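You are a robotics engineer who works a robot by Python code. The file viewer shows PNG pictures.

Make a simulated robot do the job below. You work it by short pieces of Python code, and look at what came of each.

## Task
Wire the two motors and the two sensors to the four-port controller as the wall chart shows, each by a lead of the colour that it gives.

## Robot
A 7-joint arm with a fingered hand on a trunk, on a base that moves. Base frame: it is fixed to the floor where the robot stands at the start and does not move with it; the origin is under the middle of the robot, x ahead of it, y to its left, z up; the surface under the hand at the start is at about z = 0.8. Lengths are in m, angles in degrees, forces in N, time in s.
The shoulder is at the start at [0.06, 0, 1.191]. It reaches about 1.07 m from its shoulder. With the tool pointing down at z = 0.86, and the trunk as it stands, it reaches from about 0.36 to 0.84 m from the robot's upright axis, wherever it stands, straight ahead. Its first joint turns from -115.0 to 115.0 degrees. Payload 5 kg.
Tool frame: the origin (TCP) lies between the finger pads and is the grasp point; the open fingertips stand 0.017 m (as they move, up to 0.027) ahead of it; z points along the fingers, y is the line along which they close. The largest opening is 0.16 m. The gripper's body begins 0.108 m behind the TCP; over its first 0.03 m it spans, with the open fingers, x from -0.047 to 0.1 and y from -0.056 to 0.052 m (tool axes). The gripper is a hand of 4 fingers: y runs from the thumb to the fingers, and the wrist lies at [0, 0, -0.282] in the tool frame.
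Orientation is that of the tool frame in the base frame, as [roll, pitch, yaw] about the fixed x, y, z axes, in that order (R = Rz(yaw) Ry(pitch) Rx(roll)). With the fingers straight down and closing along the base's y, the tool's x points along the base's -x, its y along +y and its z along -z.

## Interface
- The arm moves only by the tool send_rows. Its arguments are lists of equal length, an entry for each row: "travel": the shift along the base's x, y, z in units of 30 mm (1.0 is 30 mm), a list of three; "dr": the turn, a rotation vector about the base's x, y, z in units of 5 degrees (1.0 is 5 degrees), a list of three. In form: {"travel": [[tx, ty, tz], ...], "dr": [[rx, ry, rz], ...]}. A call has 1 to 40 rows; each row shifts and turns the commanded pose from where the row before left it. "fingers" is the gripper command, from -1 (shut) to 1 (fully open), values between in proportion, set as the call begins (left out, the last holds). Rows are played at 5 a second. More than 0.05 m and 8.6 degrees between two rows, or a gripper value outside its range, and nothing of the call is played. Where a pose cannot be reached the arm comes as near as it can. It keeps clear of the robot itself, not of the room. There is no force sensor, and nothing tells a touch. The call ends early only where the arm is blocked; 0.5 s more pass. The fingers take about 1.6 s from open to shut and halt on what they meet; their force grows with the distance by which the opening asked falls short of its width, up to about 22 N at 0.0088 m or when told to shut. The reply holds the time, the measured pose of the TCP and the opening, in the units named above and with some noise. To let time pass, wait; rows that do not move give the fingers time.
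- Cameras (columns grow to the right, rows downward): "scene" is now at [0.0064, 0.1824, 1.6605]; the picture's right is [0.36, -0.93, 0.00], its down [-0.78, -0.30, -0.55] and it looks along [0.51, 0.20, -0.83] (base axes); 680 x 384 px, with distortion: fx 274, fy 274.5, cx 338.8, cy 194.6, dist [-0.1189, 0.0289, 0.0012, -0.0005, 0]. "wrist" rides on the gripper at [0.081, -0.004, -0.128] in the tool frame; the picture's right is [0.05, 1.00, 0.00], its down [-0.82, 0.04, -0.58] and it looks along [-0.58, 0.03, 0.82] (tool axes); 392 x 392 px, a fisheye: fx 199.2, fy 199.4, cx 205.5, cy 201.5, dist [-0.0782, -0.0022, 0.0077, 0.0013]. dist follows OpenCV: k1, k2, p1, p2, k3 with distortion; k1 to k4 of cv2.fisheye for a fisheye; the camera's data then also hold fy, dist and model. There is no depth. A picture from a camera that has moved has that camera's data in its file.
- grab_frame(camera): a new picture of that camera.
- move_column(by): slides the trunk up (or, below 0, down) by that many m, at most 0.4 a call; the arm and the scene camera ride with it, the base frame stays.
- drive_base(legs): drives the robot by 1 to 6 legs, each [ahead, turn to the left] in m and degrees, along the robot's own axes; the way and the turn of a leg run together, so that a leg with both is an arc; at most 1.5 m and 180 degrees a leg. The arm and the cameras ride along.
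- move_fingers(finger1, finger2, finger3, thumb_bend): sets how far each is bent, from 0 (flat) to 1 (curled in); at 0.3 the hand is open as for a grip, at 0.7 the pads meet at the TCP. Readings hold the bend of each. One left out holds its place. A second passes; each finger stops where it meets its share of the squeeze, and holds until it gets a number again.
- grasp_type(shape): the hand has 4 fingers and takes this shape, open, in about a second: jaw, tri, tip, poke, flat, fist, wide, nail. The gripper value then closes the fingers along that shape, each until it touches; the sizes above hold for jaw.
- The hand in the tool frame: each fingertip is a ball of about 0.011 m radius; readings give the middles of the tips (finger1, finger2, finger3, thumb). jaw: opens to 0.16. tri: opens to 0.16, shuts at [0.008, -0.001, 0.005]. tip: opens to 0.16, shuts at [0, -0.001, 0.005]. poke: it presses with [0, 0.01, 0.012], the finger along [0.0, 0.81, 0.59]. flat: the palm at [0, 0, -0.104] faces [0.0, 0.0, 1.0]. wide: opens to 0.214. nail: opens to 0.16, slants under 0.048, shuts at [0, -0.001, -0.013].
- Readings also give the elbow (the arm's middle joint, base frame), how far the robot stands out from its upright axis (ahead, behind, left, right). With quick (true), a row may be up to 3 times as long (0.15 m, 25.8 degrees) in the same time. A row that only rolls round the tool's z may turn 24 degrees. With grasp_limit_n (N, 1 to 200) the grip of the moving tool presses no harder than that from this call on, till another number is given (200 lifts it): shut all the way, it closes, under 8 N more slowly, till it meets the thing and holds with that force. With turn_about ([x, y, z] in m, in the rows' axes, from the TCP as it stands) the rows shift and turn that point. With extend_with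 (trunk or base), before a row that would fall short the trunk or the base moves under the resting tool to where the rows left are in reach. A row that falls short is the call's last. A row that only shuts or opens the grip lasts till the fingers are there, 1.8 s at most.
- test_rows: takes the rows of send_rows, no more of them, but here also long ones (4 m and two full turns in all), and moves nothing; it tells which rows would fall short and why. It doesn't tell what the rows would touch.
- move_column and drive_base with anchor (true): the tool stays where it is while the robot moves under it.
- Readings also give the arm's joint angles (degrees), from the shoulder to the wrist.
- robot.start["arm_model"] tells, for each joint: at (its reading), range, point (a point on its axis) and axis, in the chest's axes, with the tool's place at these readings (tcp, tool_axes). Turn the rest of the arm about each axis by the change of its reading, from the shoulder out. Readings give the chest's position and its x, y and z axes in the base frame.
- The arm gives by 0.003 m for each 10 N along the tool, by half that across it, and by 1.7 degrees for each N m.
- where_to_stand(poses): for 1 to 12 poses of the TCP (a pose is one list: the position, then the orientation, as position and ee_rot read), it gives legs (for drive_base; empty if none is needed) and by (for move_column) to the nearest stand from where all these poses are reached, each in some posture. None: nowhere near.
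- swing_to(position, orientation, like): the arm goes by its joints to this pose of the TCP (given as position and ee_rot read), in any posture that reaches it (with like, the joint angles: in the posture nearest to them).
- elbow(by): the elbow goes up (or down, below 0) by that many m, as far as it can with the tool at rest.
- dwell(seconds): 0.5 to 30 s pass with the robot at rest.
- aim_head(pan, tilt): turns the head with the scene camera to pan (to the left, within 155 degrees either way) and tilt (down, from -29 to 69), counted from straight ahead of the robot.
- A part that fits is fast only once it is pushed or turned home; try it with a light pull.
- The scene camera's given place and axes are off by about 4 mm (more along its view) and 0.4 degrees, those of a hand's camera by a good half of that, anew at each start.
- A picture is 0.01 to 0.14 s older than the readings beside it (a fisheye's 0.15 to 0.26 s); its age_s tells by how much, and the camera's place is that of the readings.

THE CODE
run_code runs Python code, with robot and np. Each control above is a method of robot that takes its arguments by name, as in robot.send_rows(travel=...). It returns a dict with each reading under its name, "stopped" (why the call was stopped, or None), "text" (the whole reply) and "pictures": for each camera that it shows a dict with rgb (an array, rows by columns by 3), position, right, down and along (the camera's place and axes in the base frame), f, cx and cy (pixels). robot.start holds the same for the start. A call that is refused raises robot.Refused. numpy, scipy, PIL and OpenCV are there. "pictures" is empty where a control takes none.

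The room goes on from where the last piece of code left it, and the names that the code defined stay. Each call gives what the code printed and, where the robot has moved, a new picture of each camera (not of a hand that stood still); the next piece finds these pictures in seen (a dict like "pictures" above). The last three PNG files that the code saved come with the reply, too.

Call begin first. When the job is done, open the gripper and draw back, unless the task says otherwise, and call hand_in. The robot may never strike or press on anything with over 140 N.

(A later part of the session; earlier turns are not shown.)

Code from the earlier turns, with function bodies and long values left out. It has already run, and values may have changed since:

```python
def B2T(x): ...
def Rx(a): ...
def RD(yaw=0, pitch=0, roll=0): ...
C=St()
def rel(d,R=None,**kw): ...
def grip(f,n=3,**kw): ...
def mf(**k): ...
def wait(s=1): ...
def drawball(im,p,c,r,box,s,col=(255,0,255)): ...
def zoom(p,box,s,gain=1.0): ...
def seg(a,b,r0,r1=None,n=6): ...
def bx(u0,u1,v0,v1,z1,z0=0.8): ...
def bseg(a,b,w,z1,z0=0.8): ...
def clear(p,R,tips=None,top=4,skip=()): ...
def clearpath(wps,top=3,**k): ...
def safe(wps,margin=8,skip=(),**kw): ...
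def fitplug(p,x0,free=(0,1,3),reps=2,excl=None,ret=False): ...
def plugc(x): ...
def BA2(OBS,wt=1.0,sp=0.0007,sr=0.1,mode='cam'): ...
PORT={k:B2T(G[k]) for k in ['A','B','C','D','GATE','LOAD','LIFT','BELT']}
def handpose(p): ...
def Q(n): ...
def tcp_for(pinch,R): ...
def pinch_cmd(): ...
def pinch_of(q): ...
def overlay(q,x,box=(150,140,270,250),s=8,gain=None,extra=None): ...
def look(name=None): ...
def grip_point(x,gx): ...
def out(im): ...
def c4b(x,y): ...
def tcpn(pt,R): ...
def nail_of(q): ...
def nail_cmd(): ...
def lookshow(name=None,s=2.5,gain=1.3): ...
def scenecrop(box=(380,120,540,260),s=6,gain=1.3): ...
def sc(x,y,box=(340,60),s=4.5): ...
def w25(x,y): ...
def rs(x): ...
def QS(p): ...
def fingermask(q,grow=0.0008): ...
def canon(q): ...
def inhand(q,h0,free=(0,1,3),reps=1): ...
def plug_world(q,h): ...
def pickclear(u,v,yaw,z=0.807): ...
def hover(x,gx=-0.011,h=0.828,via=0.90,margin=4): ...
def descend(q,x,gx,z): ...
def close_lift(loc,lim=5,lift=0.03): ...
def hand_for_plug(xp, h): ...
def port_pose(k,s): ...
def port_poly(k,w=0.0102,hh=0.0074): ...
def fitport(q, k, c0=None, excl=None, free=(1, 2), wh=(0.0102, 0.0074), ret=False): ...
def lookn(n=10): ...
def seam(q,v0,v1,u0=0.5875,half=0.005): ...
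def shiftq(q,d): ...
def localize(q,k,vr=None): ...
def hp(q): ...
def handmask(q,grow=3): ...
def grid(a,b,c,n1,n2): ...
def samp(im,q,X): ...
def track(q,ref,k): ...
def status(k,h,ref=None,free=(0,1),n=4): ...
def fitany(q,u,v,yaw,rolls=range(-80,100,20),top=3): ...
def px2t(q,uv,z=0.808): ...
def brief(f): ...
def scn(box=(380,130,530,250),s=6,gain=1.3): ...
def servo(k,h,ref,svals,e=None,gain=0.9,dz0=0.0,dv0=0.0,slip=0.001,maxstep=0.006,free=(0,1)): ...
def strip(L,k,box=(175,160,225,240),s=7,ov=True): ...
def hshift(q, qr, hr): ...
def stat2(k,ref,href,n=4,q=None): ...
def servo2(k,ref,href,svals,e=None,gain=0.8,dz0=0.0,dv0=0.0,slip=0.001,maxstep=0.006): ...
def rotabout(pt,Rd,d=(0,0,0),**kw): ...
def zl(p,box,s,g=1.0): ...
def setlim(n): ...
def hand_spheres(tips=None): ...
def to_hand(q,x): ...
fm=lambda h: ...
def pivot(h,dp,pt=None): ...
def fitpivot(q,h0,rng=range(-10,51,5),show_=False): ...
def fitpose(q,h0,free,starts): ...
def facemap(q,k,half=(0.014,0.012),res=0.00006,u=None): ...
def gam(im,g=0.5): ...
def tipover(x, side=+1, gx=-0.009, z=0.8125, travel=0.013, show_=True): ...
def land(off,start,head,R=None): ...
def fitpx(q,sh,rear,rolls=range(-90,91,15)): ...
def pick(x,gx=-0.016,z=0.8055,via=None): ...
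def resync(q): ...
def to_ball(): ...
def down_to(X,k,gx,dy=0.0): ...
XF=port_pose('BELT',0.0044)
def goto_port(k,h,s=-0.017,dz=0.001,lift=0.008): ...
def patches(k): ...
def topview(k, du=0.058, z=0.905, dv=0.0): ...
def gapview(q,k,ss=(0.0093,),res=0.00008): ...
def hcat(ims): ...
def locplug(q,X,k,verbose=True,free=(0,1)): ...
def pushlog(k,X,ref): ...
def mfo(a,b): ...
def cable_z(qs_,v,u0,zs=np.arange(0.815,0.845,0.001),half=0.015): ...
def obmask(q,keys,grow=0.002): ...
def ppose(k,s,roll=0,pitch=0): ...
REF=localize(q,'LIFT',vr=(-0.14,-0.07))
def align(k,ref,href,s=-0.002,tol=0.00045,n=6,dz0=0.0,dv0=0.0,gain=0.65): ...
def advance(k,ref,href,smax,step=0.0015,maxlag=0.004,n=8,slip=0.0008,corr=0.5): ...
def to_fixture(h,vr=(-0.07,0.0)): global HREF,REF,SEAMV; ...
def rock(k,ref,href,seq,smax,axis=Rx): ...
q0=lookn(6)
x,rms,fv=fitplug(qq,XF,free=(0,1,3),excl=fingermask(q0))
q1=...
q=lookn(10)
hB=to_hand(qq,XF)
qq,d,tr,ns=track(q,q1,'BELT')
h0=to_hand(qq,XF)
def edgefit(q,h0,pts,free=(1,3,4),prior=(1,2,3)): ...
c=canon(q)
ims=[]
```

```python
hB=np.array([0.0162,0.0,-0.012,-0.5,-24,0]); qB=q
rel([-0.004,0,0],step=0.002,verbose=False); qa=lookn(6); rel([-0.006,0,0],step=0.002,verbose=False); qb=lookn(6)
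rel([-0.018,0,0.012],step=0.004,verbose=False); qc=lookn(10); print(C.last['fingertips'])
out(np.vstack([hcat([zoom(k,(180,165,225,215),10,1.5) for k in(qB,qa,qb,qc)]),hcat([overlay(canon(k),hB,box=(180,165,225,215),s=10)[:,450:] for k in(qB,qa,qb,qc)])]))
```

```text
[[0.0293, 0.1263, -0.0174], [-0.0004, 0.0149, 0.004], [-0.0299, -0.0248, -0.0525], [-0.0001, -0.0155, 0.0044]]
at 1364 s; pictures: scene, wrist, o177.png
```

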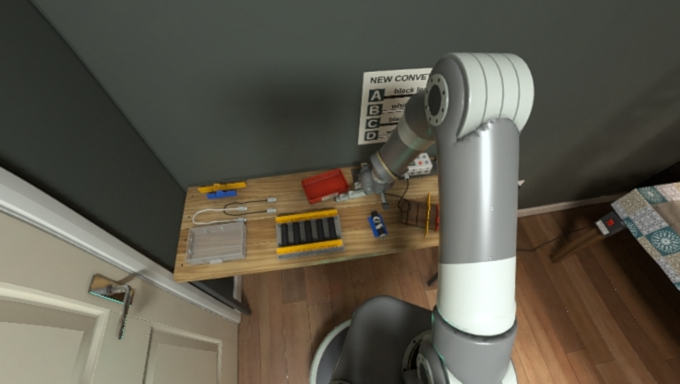

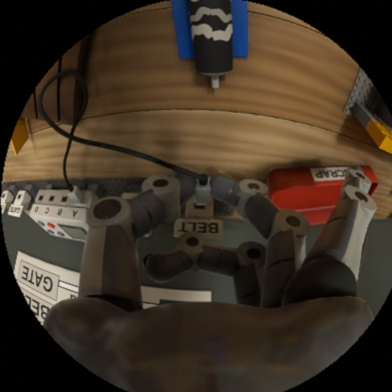

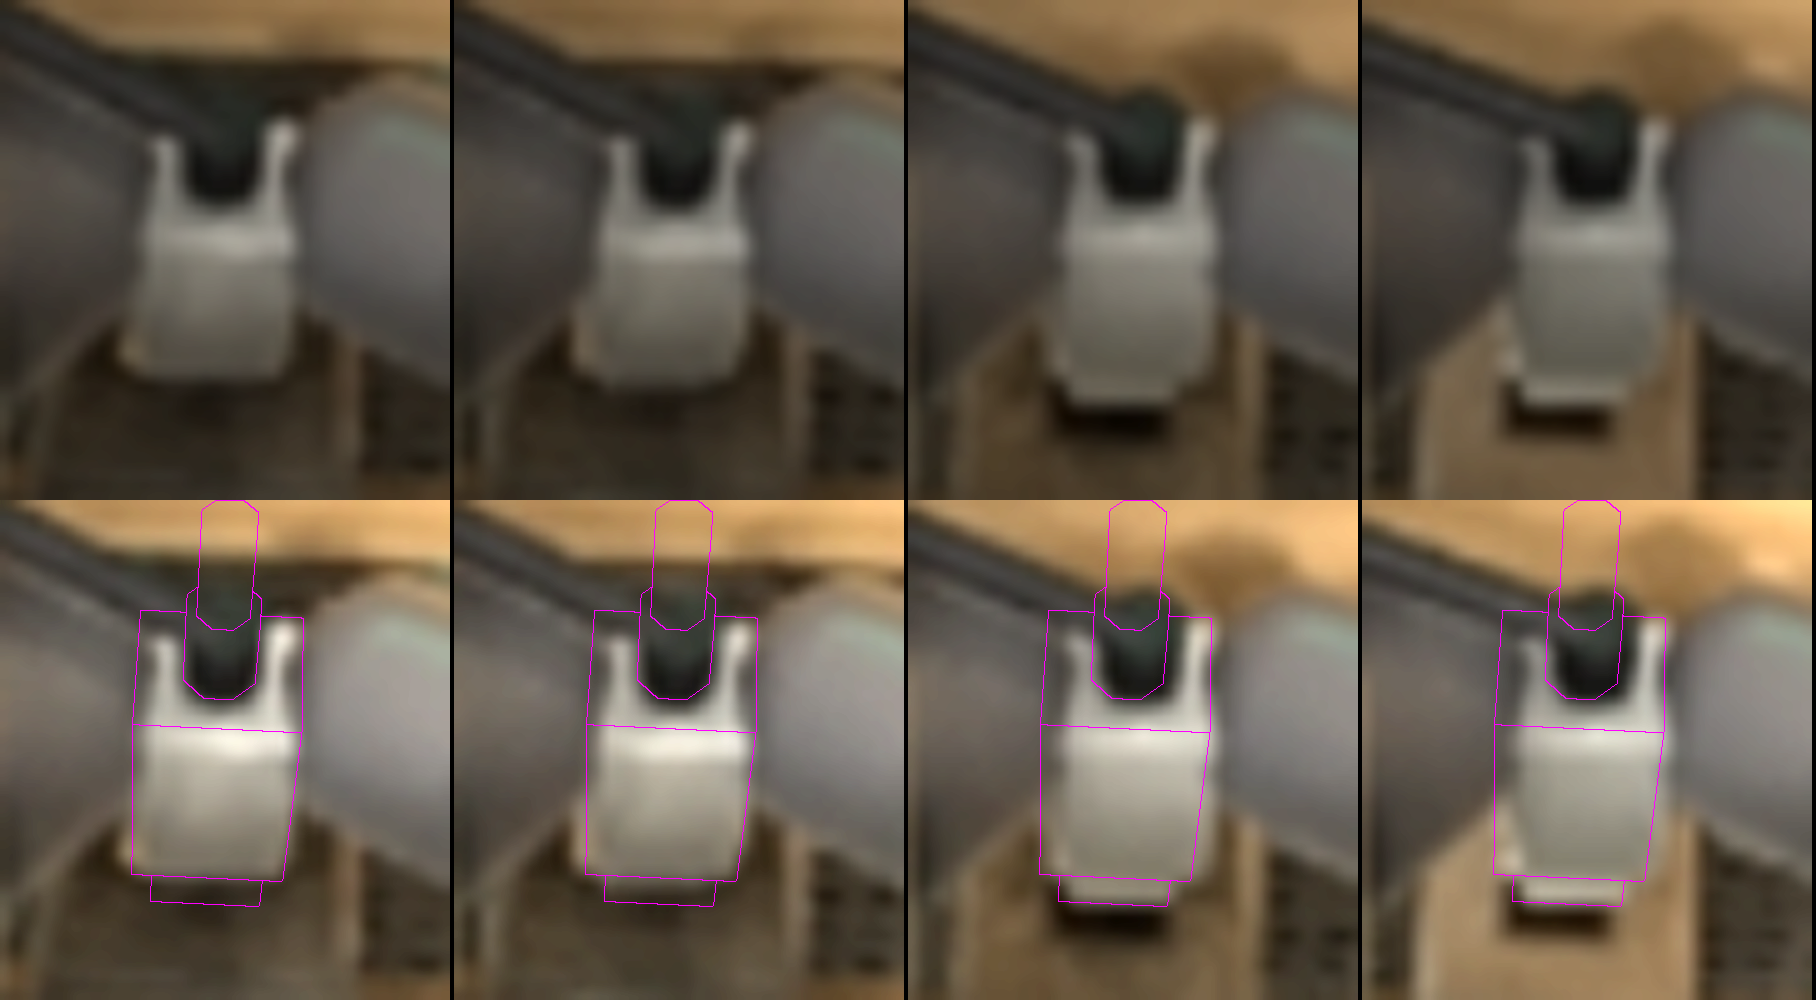

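```python
hB=np.array([0.0162,0.0007,-0.012,0,-23.5,0])
goto_port('LIFT',hB,lift=0.002)
q=lookn(10); SEAMV=[(-0.125,-0.06)]; REF=localize(q,'LIFT',vr=(-0.125,-0.06))
h2,rms=hshift(q,qc,hB); print(fm(h2),rms); HREF=(q,h2)
out(overlay(REF,plug_world(REF,h2),box=(175,160,230,230),s=11,extra=[port_poly('LIFT')])); out(zoom(q,(0,0,392,392),2,1.4))
```

```text
clear [(20.7, 'f1', 'conv'), (22.9, 'thtip', 'table')]
t 1366.4 uvz [ 0.634  -0.1203  0.843 ] ypr [-0.4 23.2  0.3] cmd [ 0.6332 -0.1218  0.8416] w 0.1313 J [-13.1, 42.8, 7.2, 114.9, -31.4, -0.3, -70.7] stop None
localize d [-0.12  1.16  0.16] seam sd 0.06
[ 16.2   0.9 -12.    0.  -23.5   0. ] 4.067875166483122
at 1367 s; pictures: scene, wrist, o178.png, o179.png
```

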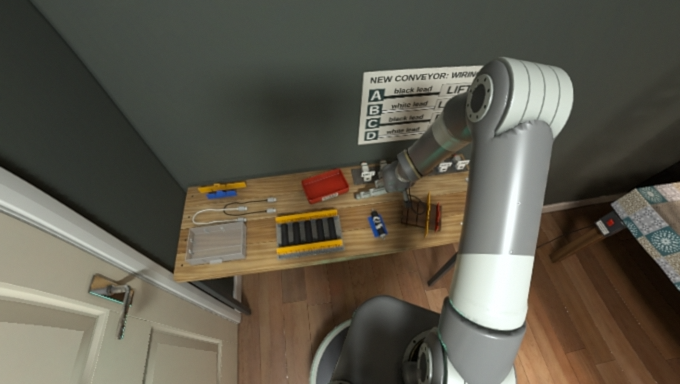

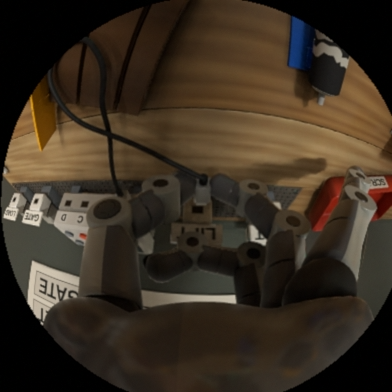

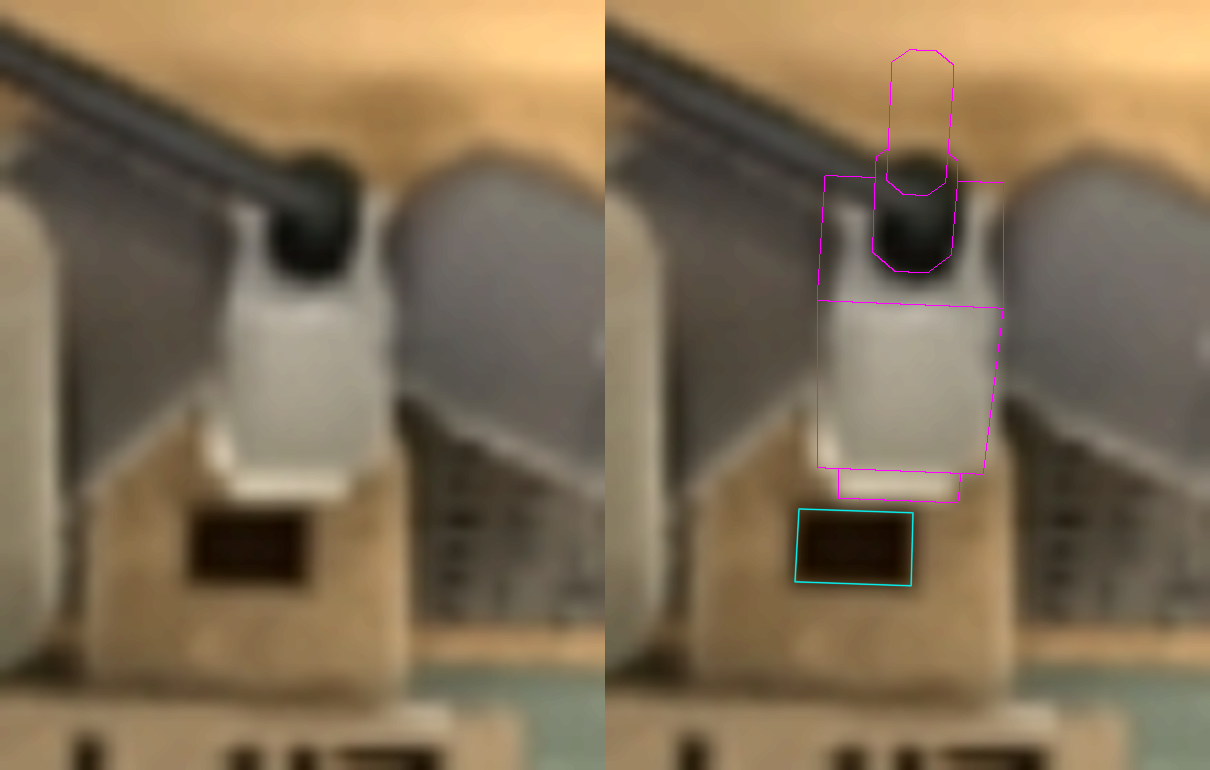

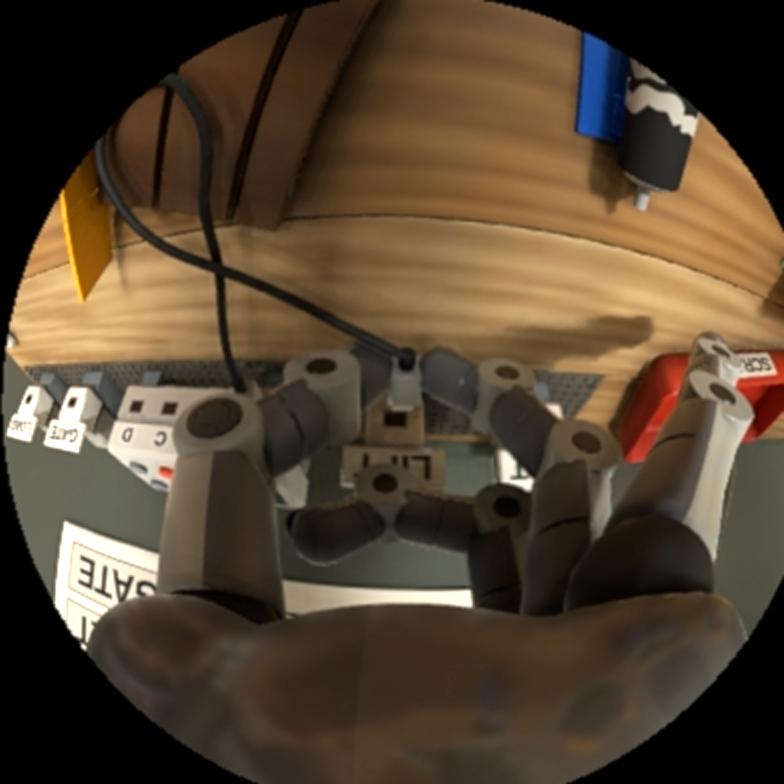

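```python
h2[3]=-0.8; h2[1]=0.0007; HREF=(q,h2)
L=align('LIFT',REF,HREF,s=-0.002,n=8)
L+=advance('LIFT',REF,HREF,0.0088,maxlag=0.003,n=7); out(strip(L[:1]+L[-4:],'LIFT',box=(178,165,228,225)))
```

```text
s -17.2 dv 3.2 dz 2.5 | h [16.2  0.7] 1.1 | lag [-0.2  3.4  1.6] | trk [-0.2  1.2  0.3] 1.1 w 0.1313
s -11.0 dv 0.5 dz 0.8 | h [16.2  0.7] 2.3 | lag [-0.   2.8  1.5] | trk [-0.2  0.6  0.7] 3.8 w 0.1313
s -4.2 dv -0.4 dz 0.3 | h [16.2  0.8] 4.6 | lag [0.8 2.2 1.5] | trk [-0.1  0.2  0.4] 4.1 w 0.1313
s -2.8 dv -0.4 dz -0.2 | h [16.2  0.7] 5.4 | lag [0.  2.  1.3] | trk [0.  1.2 0.3] 4.3 w 0.1313
s -2.8 dv -0.4 dz -0.2 | h [16.2  0.7] 6.0 | lag [-0.   2.   1.3] | trk [0.1 1.2 0.3] 4.3 w 0.1313
s -1.7 dv -0.6 dz -0.5 | h [16.2  0.7] 8.5 | lag [-0.3  1.9  1. ] | trk [0.1 0.6 0.7] 4.1 w 0.1313
s -0.6 dv -0.8 dz -0.5 | h [16.1  0.6] 10.8 | lag [-0.8  1.4  0.9] | trk [-0.6  0.8  0.8] 4.7 w 0.1313
s 0.5 dv 0.6 dz -0.3 | h [15.9  1. ] 11.1 | lag [-0.9  2.   1. ] | trk [0.  0.  0.3] 4.4 w 0.1309
s 1.6 dv 0.5 dz -0.2 | h [15.8  1. ] 13.1 | lag [-1.2  2.2  1.2] | trk [-0.1  0.4  1. ] 4.8 w 0.1309
s 1.9 dv 0.7 dz -0.7 | h [15.6  1.1] 12.5 | lag [-2.2  2.4  0.8] | trk [-0.1  0.5  0.9] 5.2 w 0.1309
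s 2.4 dv 0.5 dz -0.5 | h [15.7  1.1] 12.5 | lag [-3.3  2.5  0.6] | trk [0.1 0.6 0.3] 4.7 w 0.1309
lag
at 1378 s; pictures: scene, wrist, o180.png
```

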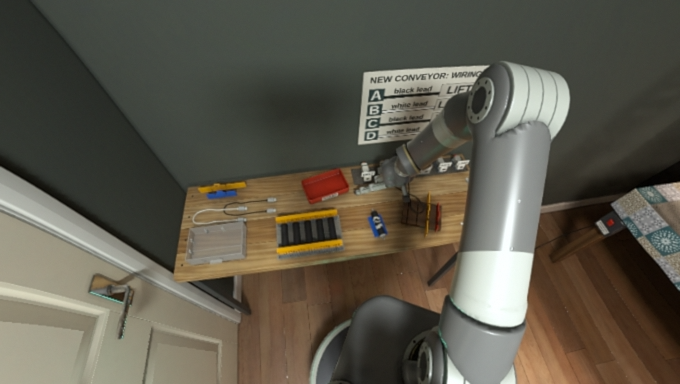

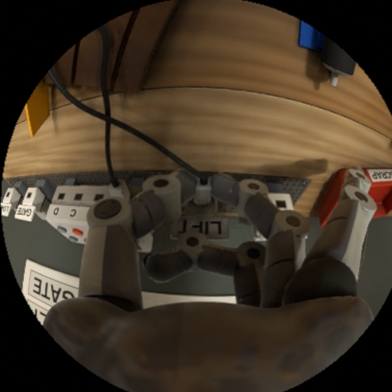

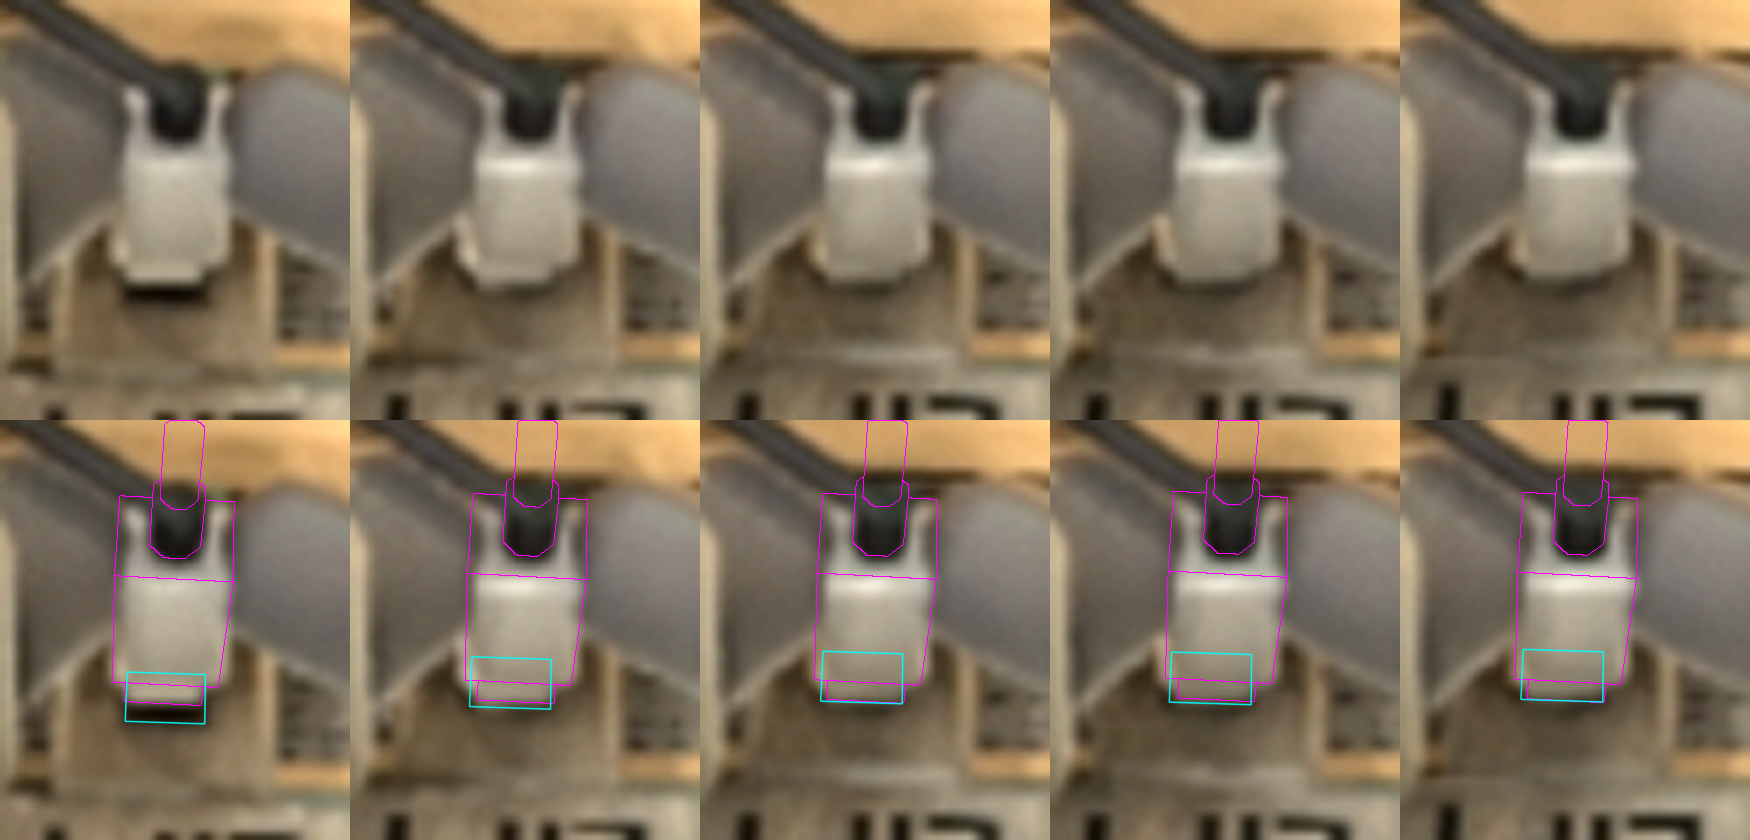

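```python
L=[]; pt=PORT['LIFT']-np.array([0,0.0025,0.0006])
for a,du in ((3,0.0),(2,0.0005),(0,0.001)):
    rotabout(pt,Rx(a),d=(du,0,0),dstep=1.5,step=0.002); L.append(stat2('LIFT',REF,HREF))
out(strip(L,'LIFT',box=(178,165,228,225),s=9))
```

```text
s 4.0 dv -0.7 dz 0.8 | h [16.   0.8] 16.7 | lag [-2.   1.7  1.6] | trk [-1.4  1.6  0.6] 4.7 w 0.1305
s 5.0 dv -0.4 dz 1.7 | h [16.2  0.8] 18.9 | lag [-1.7  1.9  2.5] | trk [0.2 0.2 0.6] 5.1 w 0.1306
s 4.9 dv -0.5 dz 1.2 | h [15.9  0.8] 18.2 | lag [-2.6  1.8  2. ] | trk [0.2 0.3 0.6] 4.5 w 0.1305
at 1382 s; pictures: scene, wrist, o181.png
```

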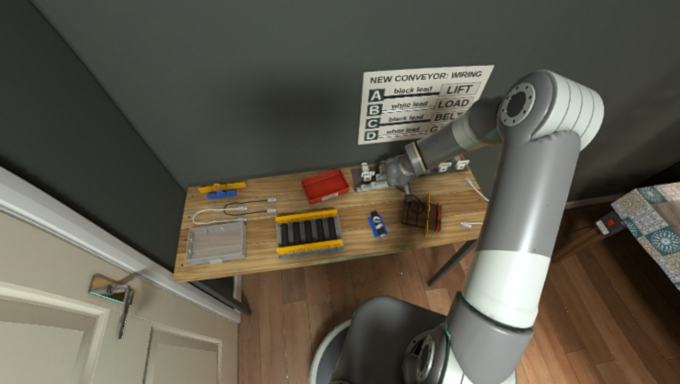

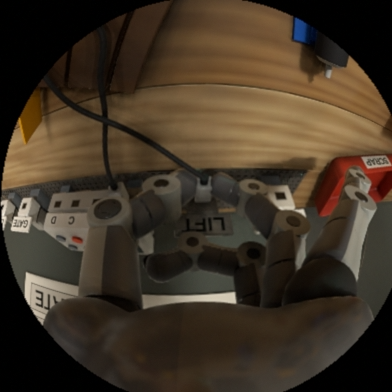

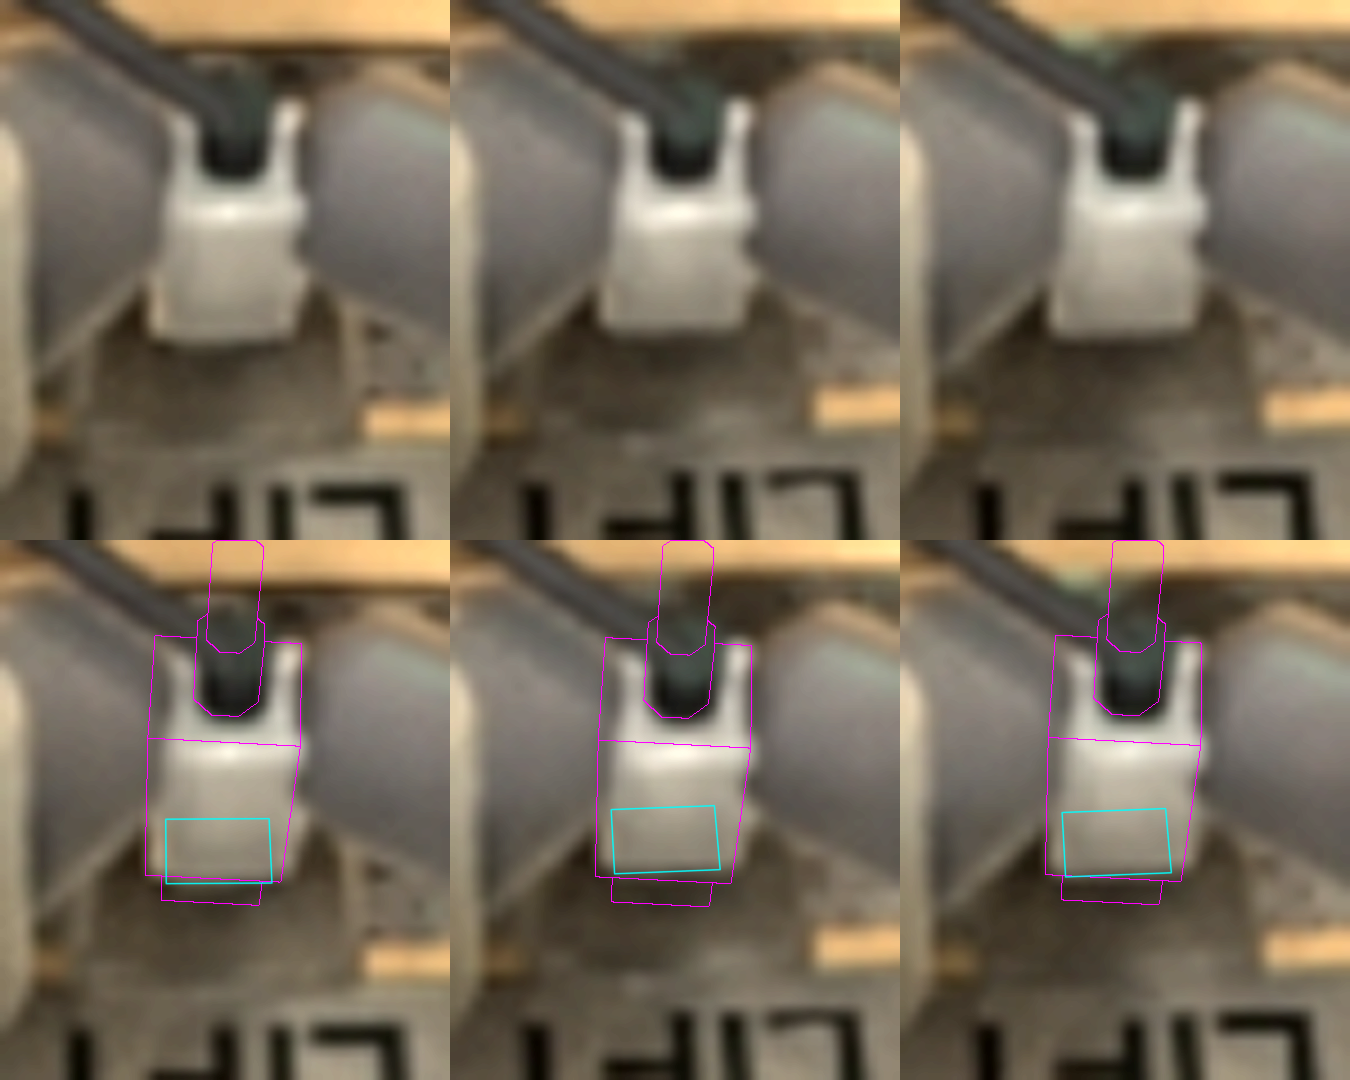

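```python
rotabout(pt,Rx(-2),d=(0,0,-0.0015),dstep=1.5,step=0.002); L=[stat2('LIFT',REF,HREF)]
for i in range(5):
    e=L[-1][2]; rel(np.r_[0.001,-e[1:]*0.6*(np.abs(e[1:])>0.0005)],step=0.002,verbose=False); L.append(stat2('LIFT',REF,HREF))
    if L[-1][2][0]>0.0088 or L[-1][1][0]<0.0142 or (L[-1][0]['hand'][0]-B2T(C.p))[0]<-0.0052: break
out(strip(L[-5:],'LIFT',box=(178,165,228,225),s=7))
```

```text
s 5.1 dv -0.4 dz 0.3 | h [15.8  0.8] 17.8 | lag [-2.1  1.8  2.9] | trk [0.1 0.1 1. ] 5.0 w 0.1305
s 5.1 dv -0.5 dz -0.8 | h [15.5  0.8] 13.5 | lag [-2.9  1.7  1.8] | trk [1.1 0.6 0.6] 4.6 w 0.1305
s 5.4 dv -0.2 dz -1.0 | h [15.4  0.9] 13.6 | lag [-3.5  1.6  1.1] | trk [ 0.8 -0.   1.2] 4.5 w 0.1305
s 5.7 dv -0.5 dz -0.5 | h [15.4  0.7] 15.4 | lag [-4.3  1.4  1.1] | trk [-1.3  1.1  0.7] 4.7 w 0.1305
s 7.7 dv -0.4 dz 0.3 | h [15.5  0.8] 14.3 | lag [-3.4  1.3  1.8] | trk [-0.9  0.   0.3] 5.0 w 0.1305
s 9.0 dv -0.1 dz -0.2 | h [15.5  1. ] 15.1 | lag [-3.   1.3  1.2] | trk [ 0.5  0.5 -0.2] 5.1 w 0.1305
at 1388 s; pictures: scene, wrist, o182.png
```

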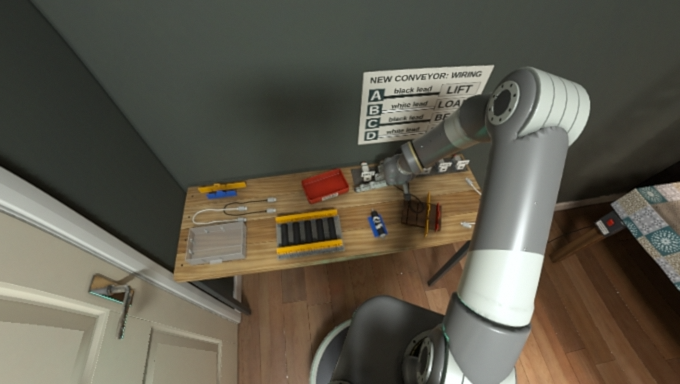

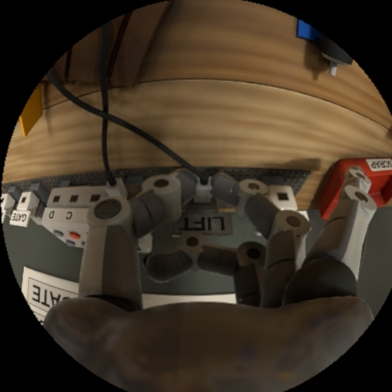

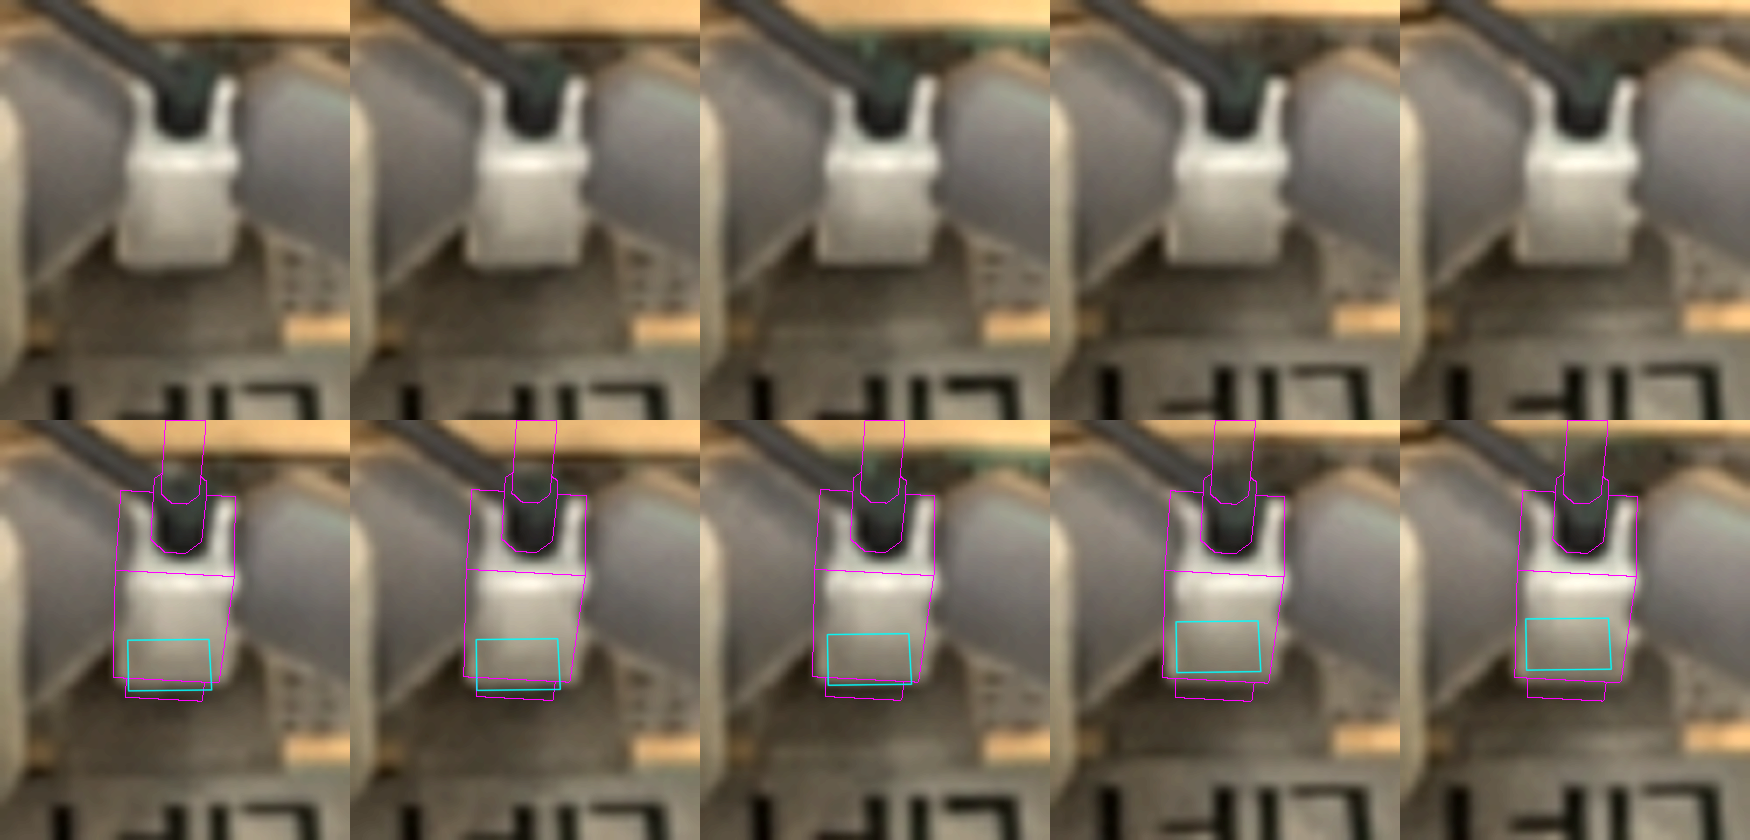

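```python
def finish(k,ref,href,push=0.0018,pull=0.0028):
    L=[stat2(k,ref,href)]
    for d in (push/2,push/2): rel([d,0,0],step=0.002,verbose=False); L.append(stat2(k,ref,href))
    lag=(L[-1][0]['hand'][0]-B2T(C.p))[0]
    rel([lag,0,0],step=0.002,verbose=False); L.append(stat2(k,ref,href))
    rel([-pull,0,0],step=0.0015,verbose=False); L.append(stat2(k,ref,href))
    lag=(L[-1][0]['hand'][0]-B2T(C.p))[0]
    rel([max(lag,0)+0.001,0,0],step=0.002,verbose=False); L.append(stat2(k,ref,href))
    return L
L=finish('LIFT',REF,HREF); out(strip(L[-5:],'LIFT',box=(178,165,228,225),s=7,ov=False)[:420])
```

```text
s 9.0 dv -0.1 dz -0.2 | h [15.5  1. ] 15.8 | lag [-3.   1.3  1.2] | trk [ 0.4  0.5 -0.2] 5.0 w 0.1305
s 9.2 dv -0.2 dz -1.1 | h [15.2  1. ] 14.2 | lag [-3.5  1.2  0.5] | trk [-0.   0.2  0.1] 5.3 w 0.1305
s 9.6 dv -0.9 dz -0.9 | h [15.2  0.6] 14.3 | lag [-4.   0.9  0.8] | trk [1.3 0.8 0.2] 5.3 w 0.1305
s 9.4 dv -0.6 dz -0.7 | h [15.5  0.8] 15.0 | lag [-0.4  1.   0.8] | trk [ 0.9  0.1 -0.1] 5.5 w 0.1305
s 9.1 dv -0.5 dz -0.6 | h [15.8  0.8] 15.4 | lag [1.7 1.1 0.7] | trk [0.5 1.1 0.5] 4.8 w 0.1305
s 9.1 dv -0.5 dz -0.9 | h [15.5  0.8] 15.1 | lag [-0.7  1.1  0.5] | trk [0.6 1.3 0.5] 4.9 w 0.1305
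at 1393 s; pictures: scene, wrist, o183.png
```

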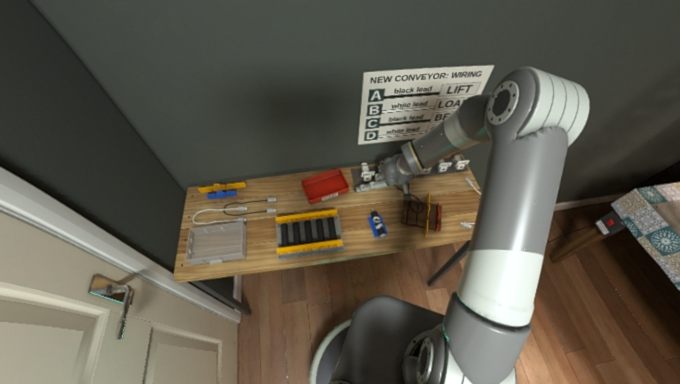

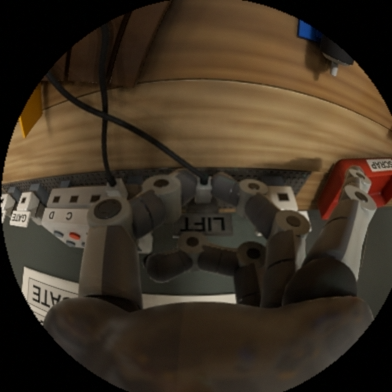

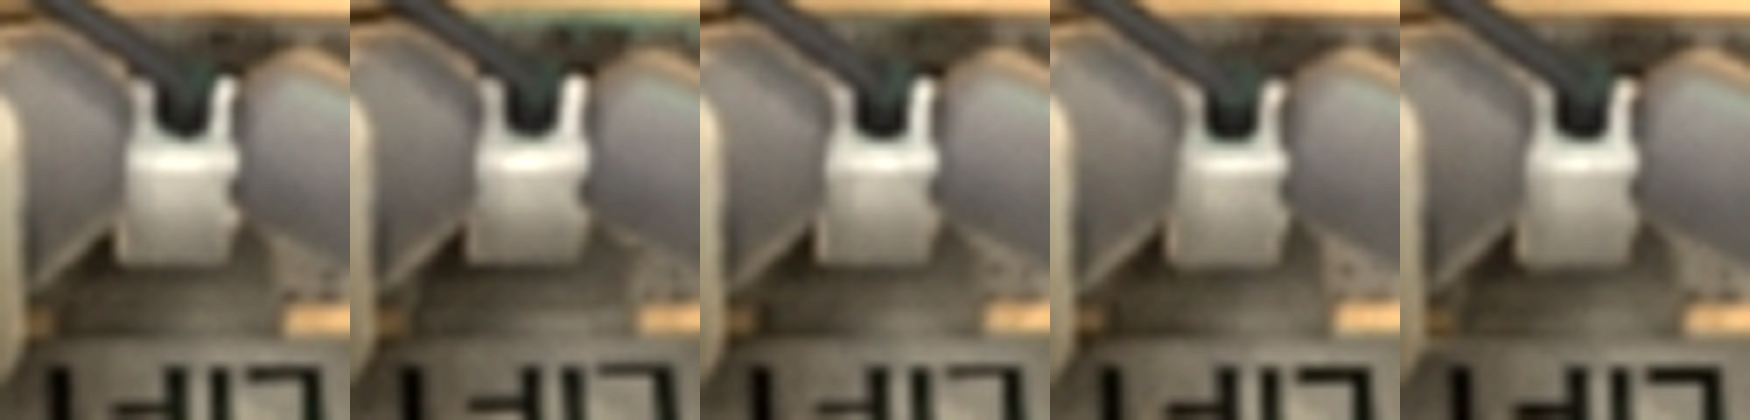

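```python
def release_up():
    mfo(0.63,0.63); resync(look()); rel([-0.004,0,0.012],step=0.004,verbose=False); rel([-0.018,0,0.045],step=0.008,verbose=False)
release_up()
q=topview('LIFT',du=0.03)
x,rms,fv=fitplug(q,port_pose('LIFT',0.0093),free=(0,1,3),excl=fingermask(q)); print((x-port_pose('LIFT',0))[:3]*1e3,x[3],rms)
out(hcat([gapview(q,'LIFT'),gapview(q,'A')])); out(zoom(q,(0,0,392,392),2.5,1.2))
```

```text
{'finger2': 0.63, 'thumb_bend': 0.63} w 0.1426 bend [0.0, 0.63, 1.0, 0.63] tips [[0.0293, 0.1263, -0.0174], [0.0001, 0.0252, 0.0065], [-0.0299, -0.0248, -0.0525], [0.0012, -0.027, 0.0042]] 
clear [(11.5, 'f2tip', 'LIFTlab'), (14.2, 'thtip', 'LIFTlab')]
t 1400.6 uvz [ 0.698  -0.1197  0.9062] ypr [ 0.1 -0.3  0. ] cmd [ 0.6972 -0.1212  0.905 ] w 0.1426 J [-7.8, 52.7, 22.7, 78.9, -39.3, 62.3, -100.8] stop None
[9.725  0.1143 0.    ] -0.10318260159398512 12.184493531096917
at 1401 s; pictures: scene, wrist, o184.png, o185.png
```

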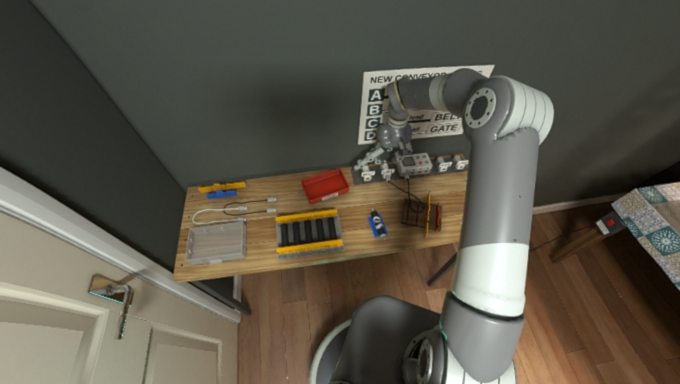

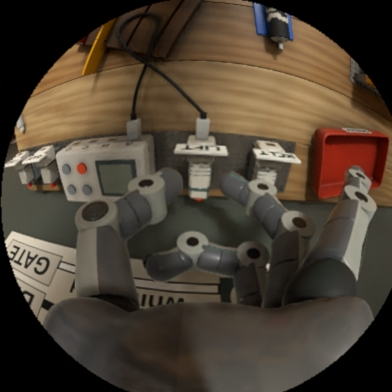

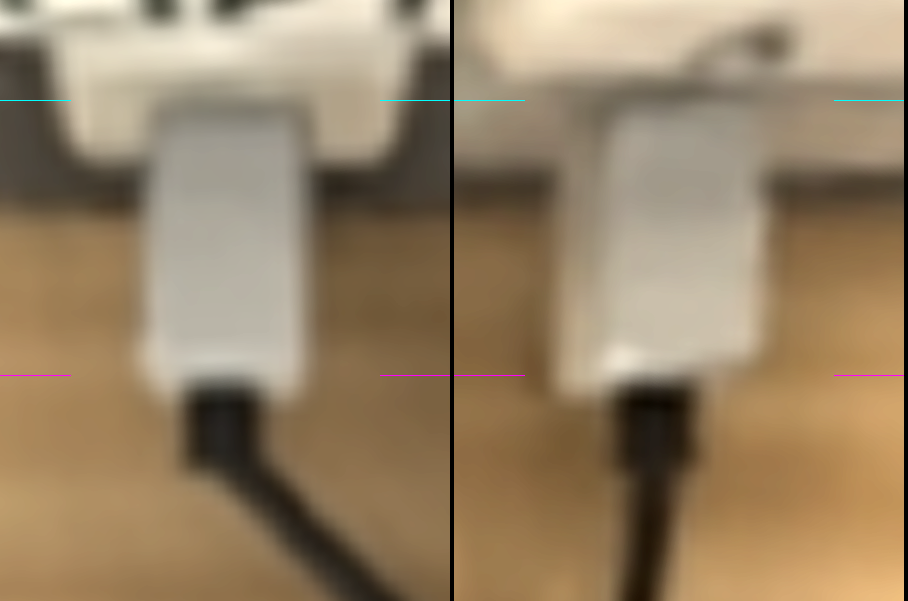

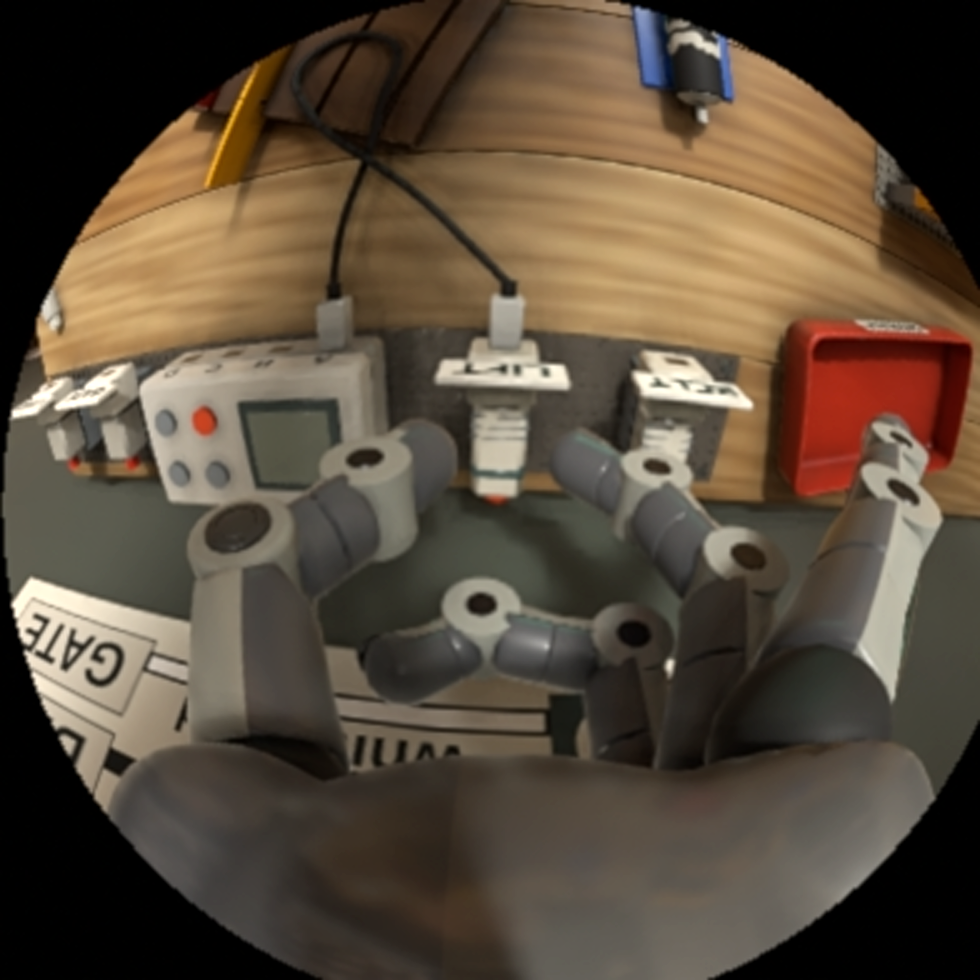

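```python
safe([([0.60,-0.13,0.96],RD(0,0),0.015),([0.56,-0.38,0.95],RD(0,0),0.02)])
C.last=robot.grasp_type(shape='nail'); grip(-0.6,6,grasp_limit_n=12)
safe([([0.625,-0.44,0.875],RD(10,0),0.012)]); qW2=lookn(8)
safe([([0.56,-0.40,0.91],RD(0,0),0.012),([0.47,-0.385,0.885],RD(0,0),0.012)]); qW1=lookn(8)
out(hcat([zoom(k,(0,0,392,392),2.3,1.1) for k in(qW2,qW1)]))
out(hcat([zoom(qW2,(160,115,250,205),8,1.1),zoom(qW1,(170,90,290,200),7,1.1)]))
```

```text
clear [(16.5, 'f2tip', 'LIFTlab'), (19.1, 'thtip', 'LIFTlab')]
t 1405.8 uvz [ 0.5618 -0.3802  0.9516] ypr [-0.1 -0.2  0.1] cmd [ 0.56 -0.38  0.95] w 0.1426 J [20.2, 44.3, 22.7, 87.0, -36.5, 62.0, -127.9] stop None
f -0.6 w 0.032 bend [0.02, 0.67, 0.01, 0.52] tips [[0.0303, 0.1213, -0.0138], [0.0001, 0.0264, -0.0125], [-0.0302, 0.1235, -0.0148], [-0.0006, -0.0296, -0.0142]] 
clear [(39.9, 'f3', 'GATElab'), (41.3, 'thtip', 'LOADlab')]
t 1412.8 uvz [ 0.6242 -0.4414  0.8748] ypr [10.   0.1  0.2] cmd [ 0.625 -0.44   0.875] w 0.032 J [17.0, 62.7, 21.8, 63.2, -41.3, 68.1, -142.8] stop None
clear [(40.8, 'f3', 'rtab'), (46.9, 'f3', 'ctrl')]
t 1416.7 uvz [ 0.4696 -0.3813  0.8873] ypr [0.  0.1 0. ] cmd [ 0.47  -0.385  0.885] w 0.0319 J [27.0, 42.2, 21.6, 103.4, -34.9, 45.0, -123.9] stop None
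at 1417 s; pictures: scene, wrist, o186.png, o187.png
```

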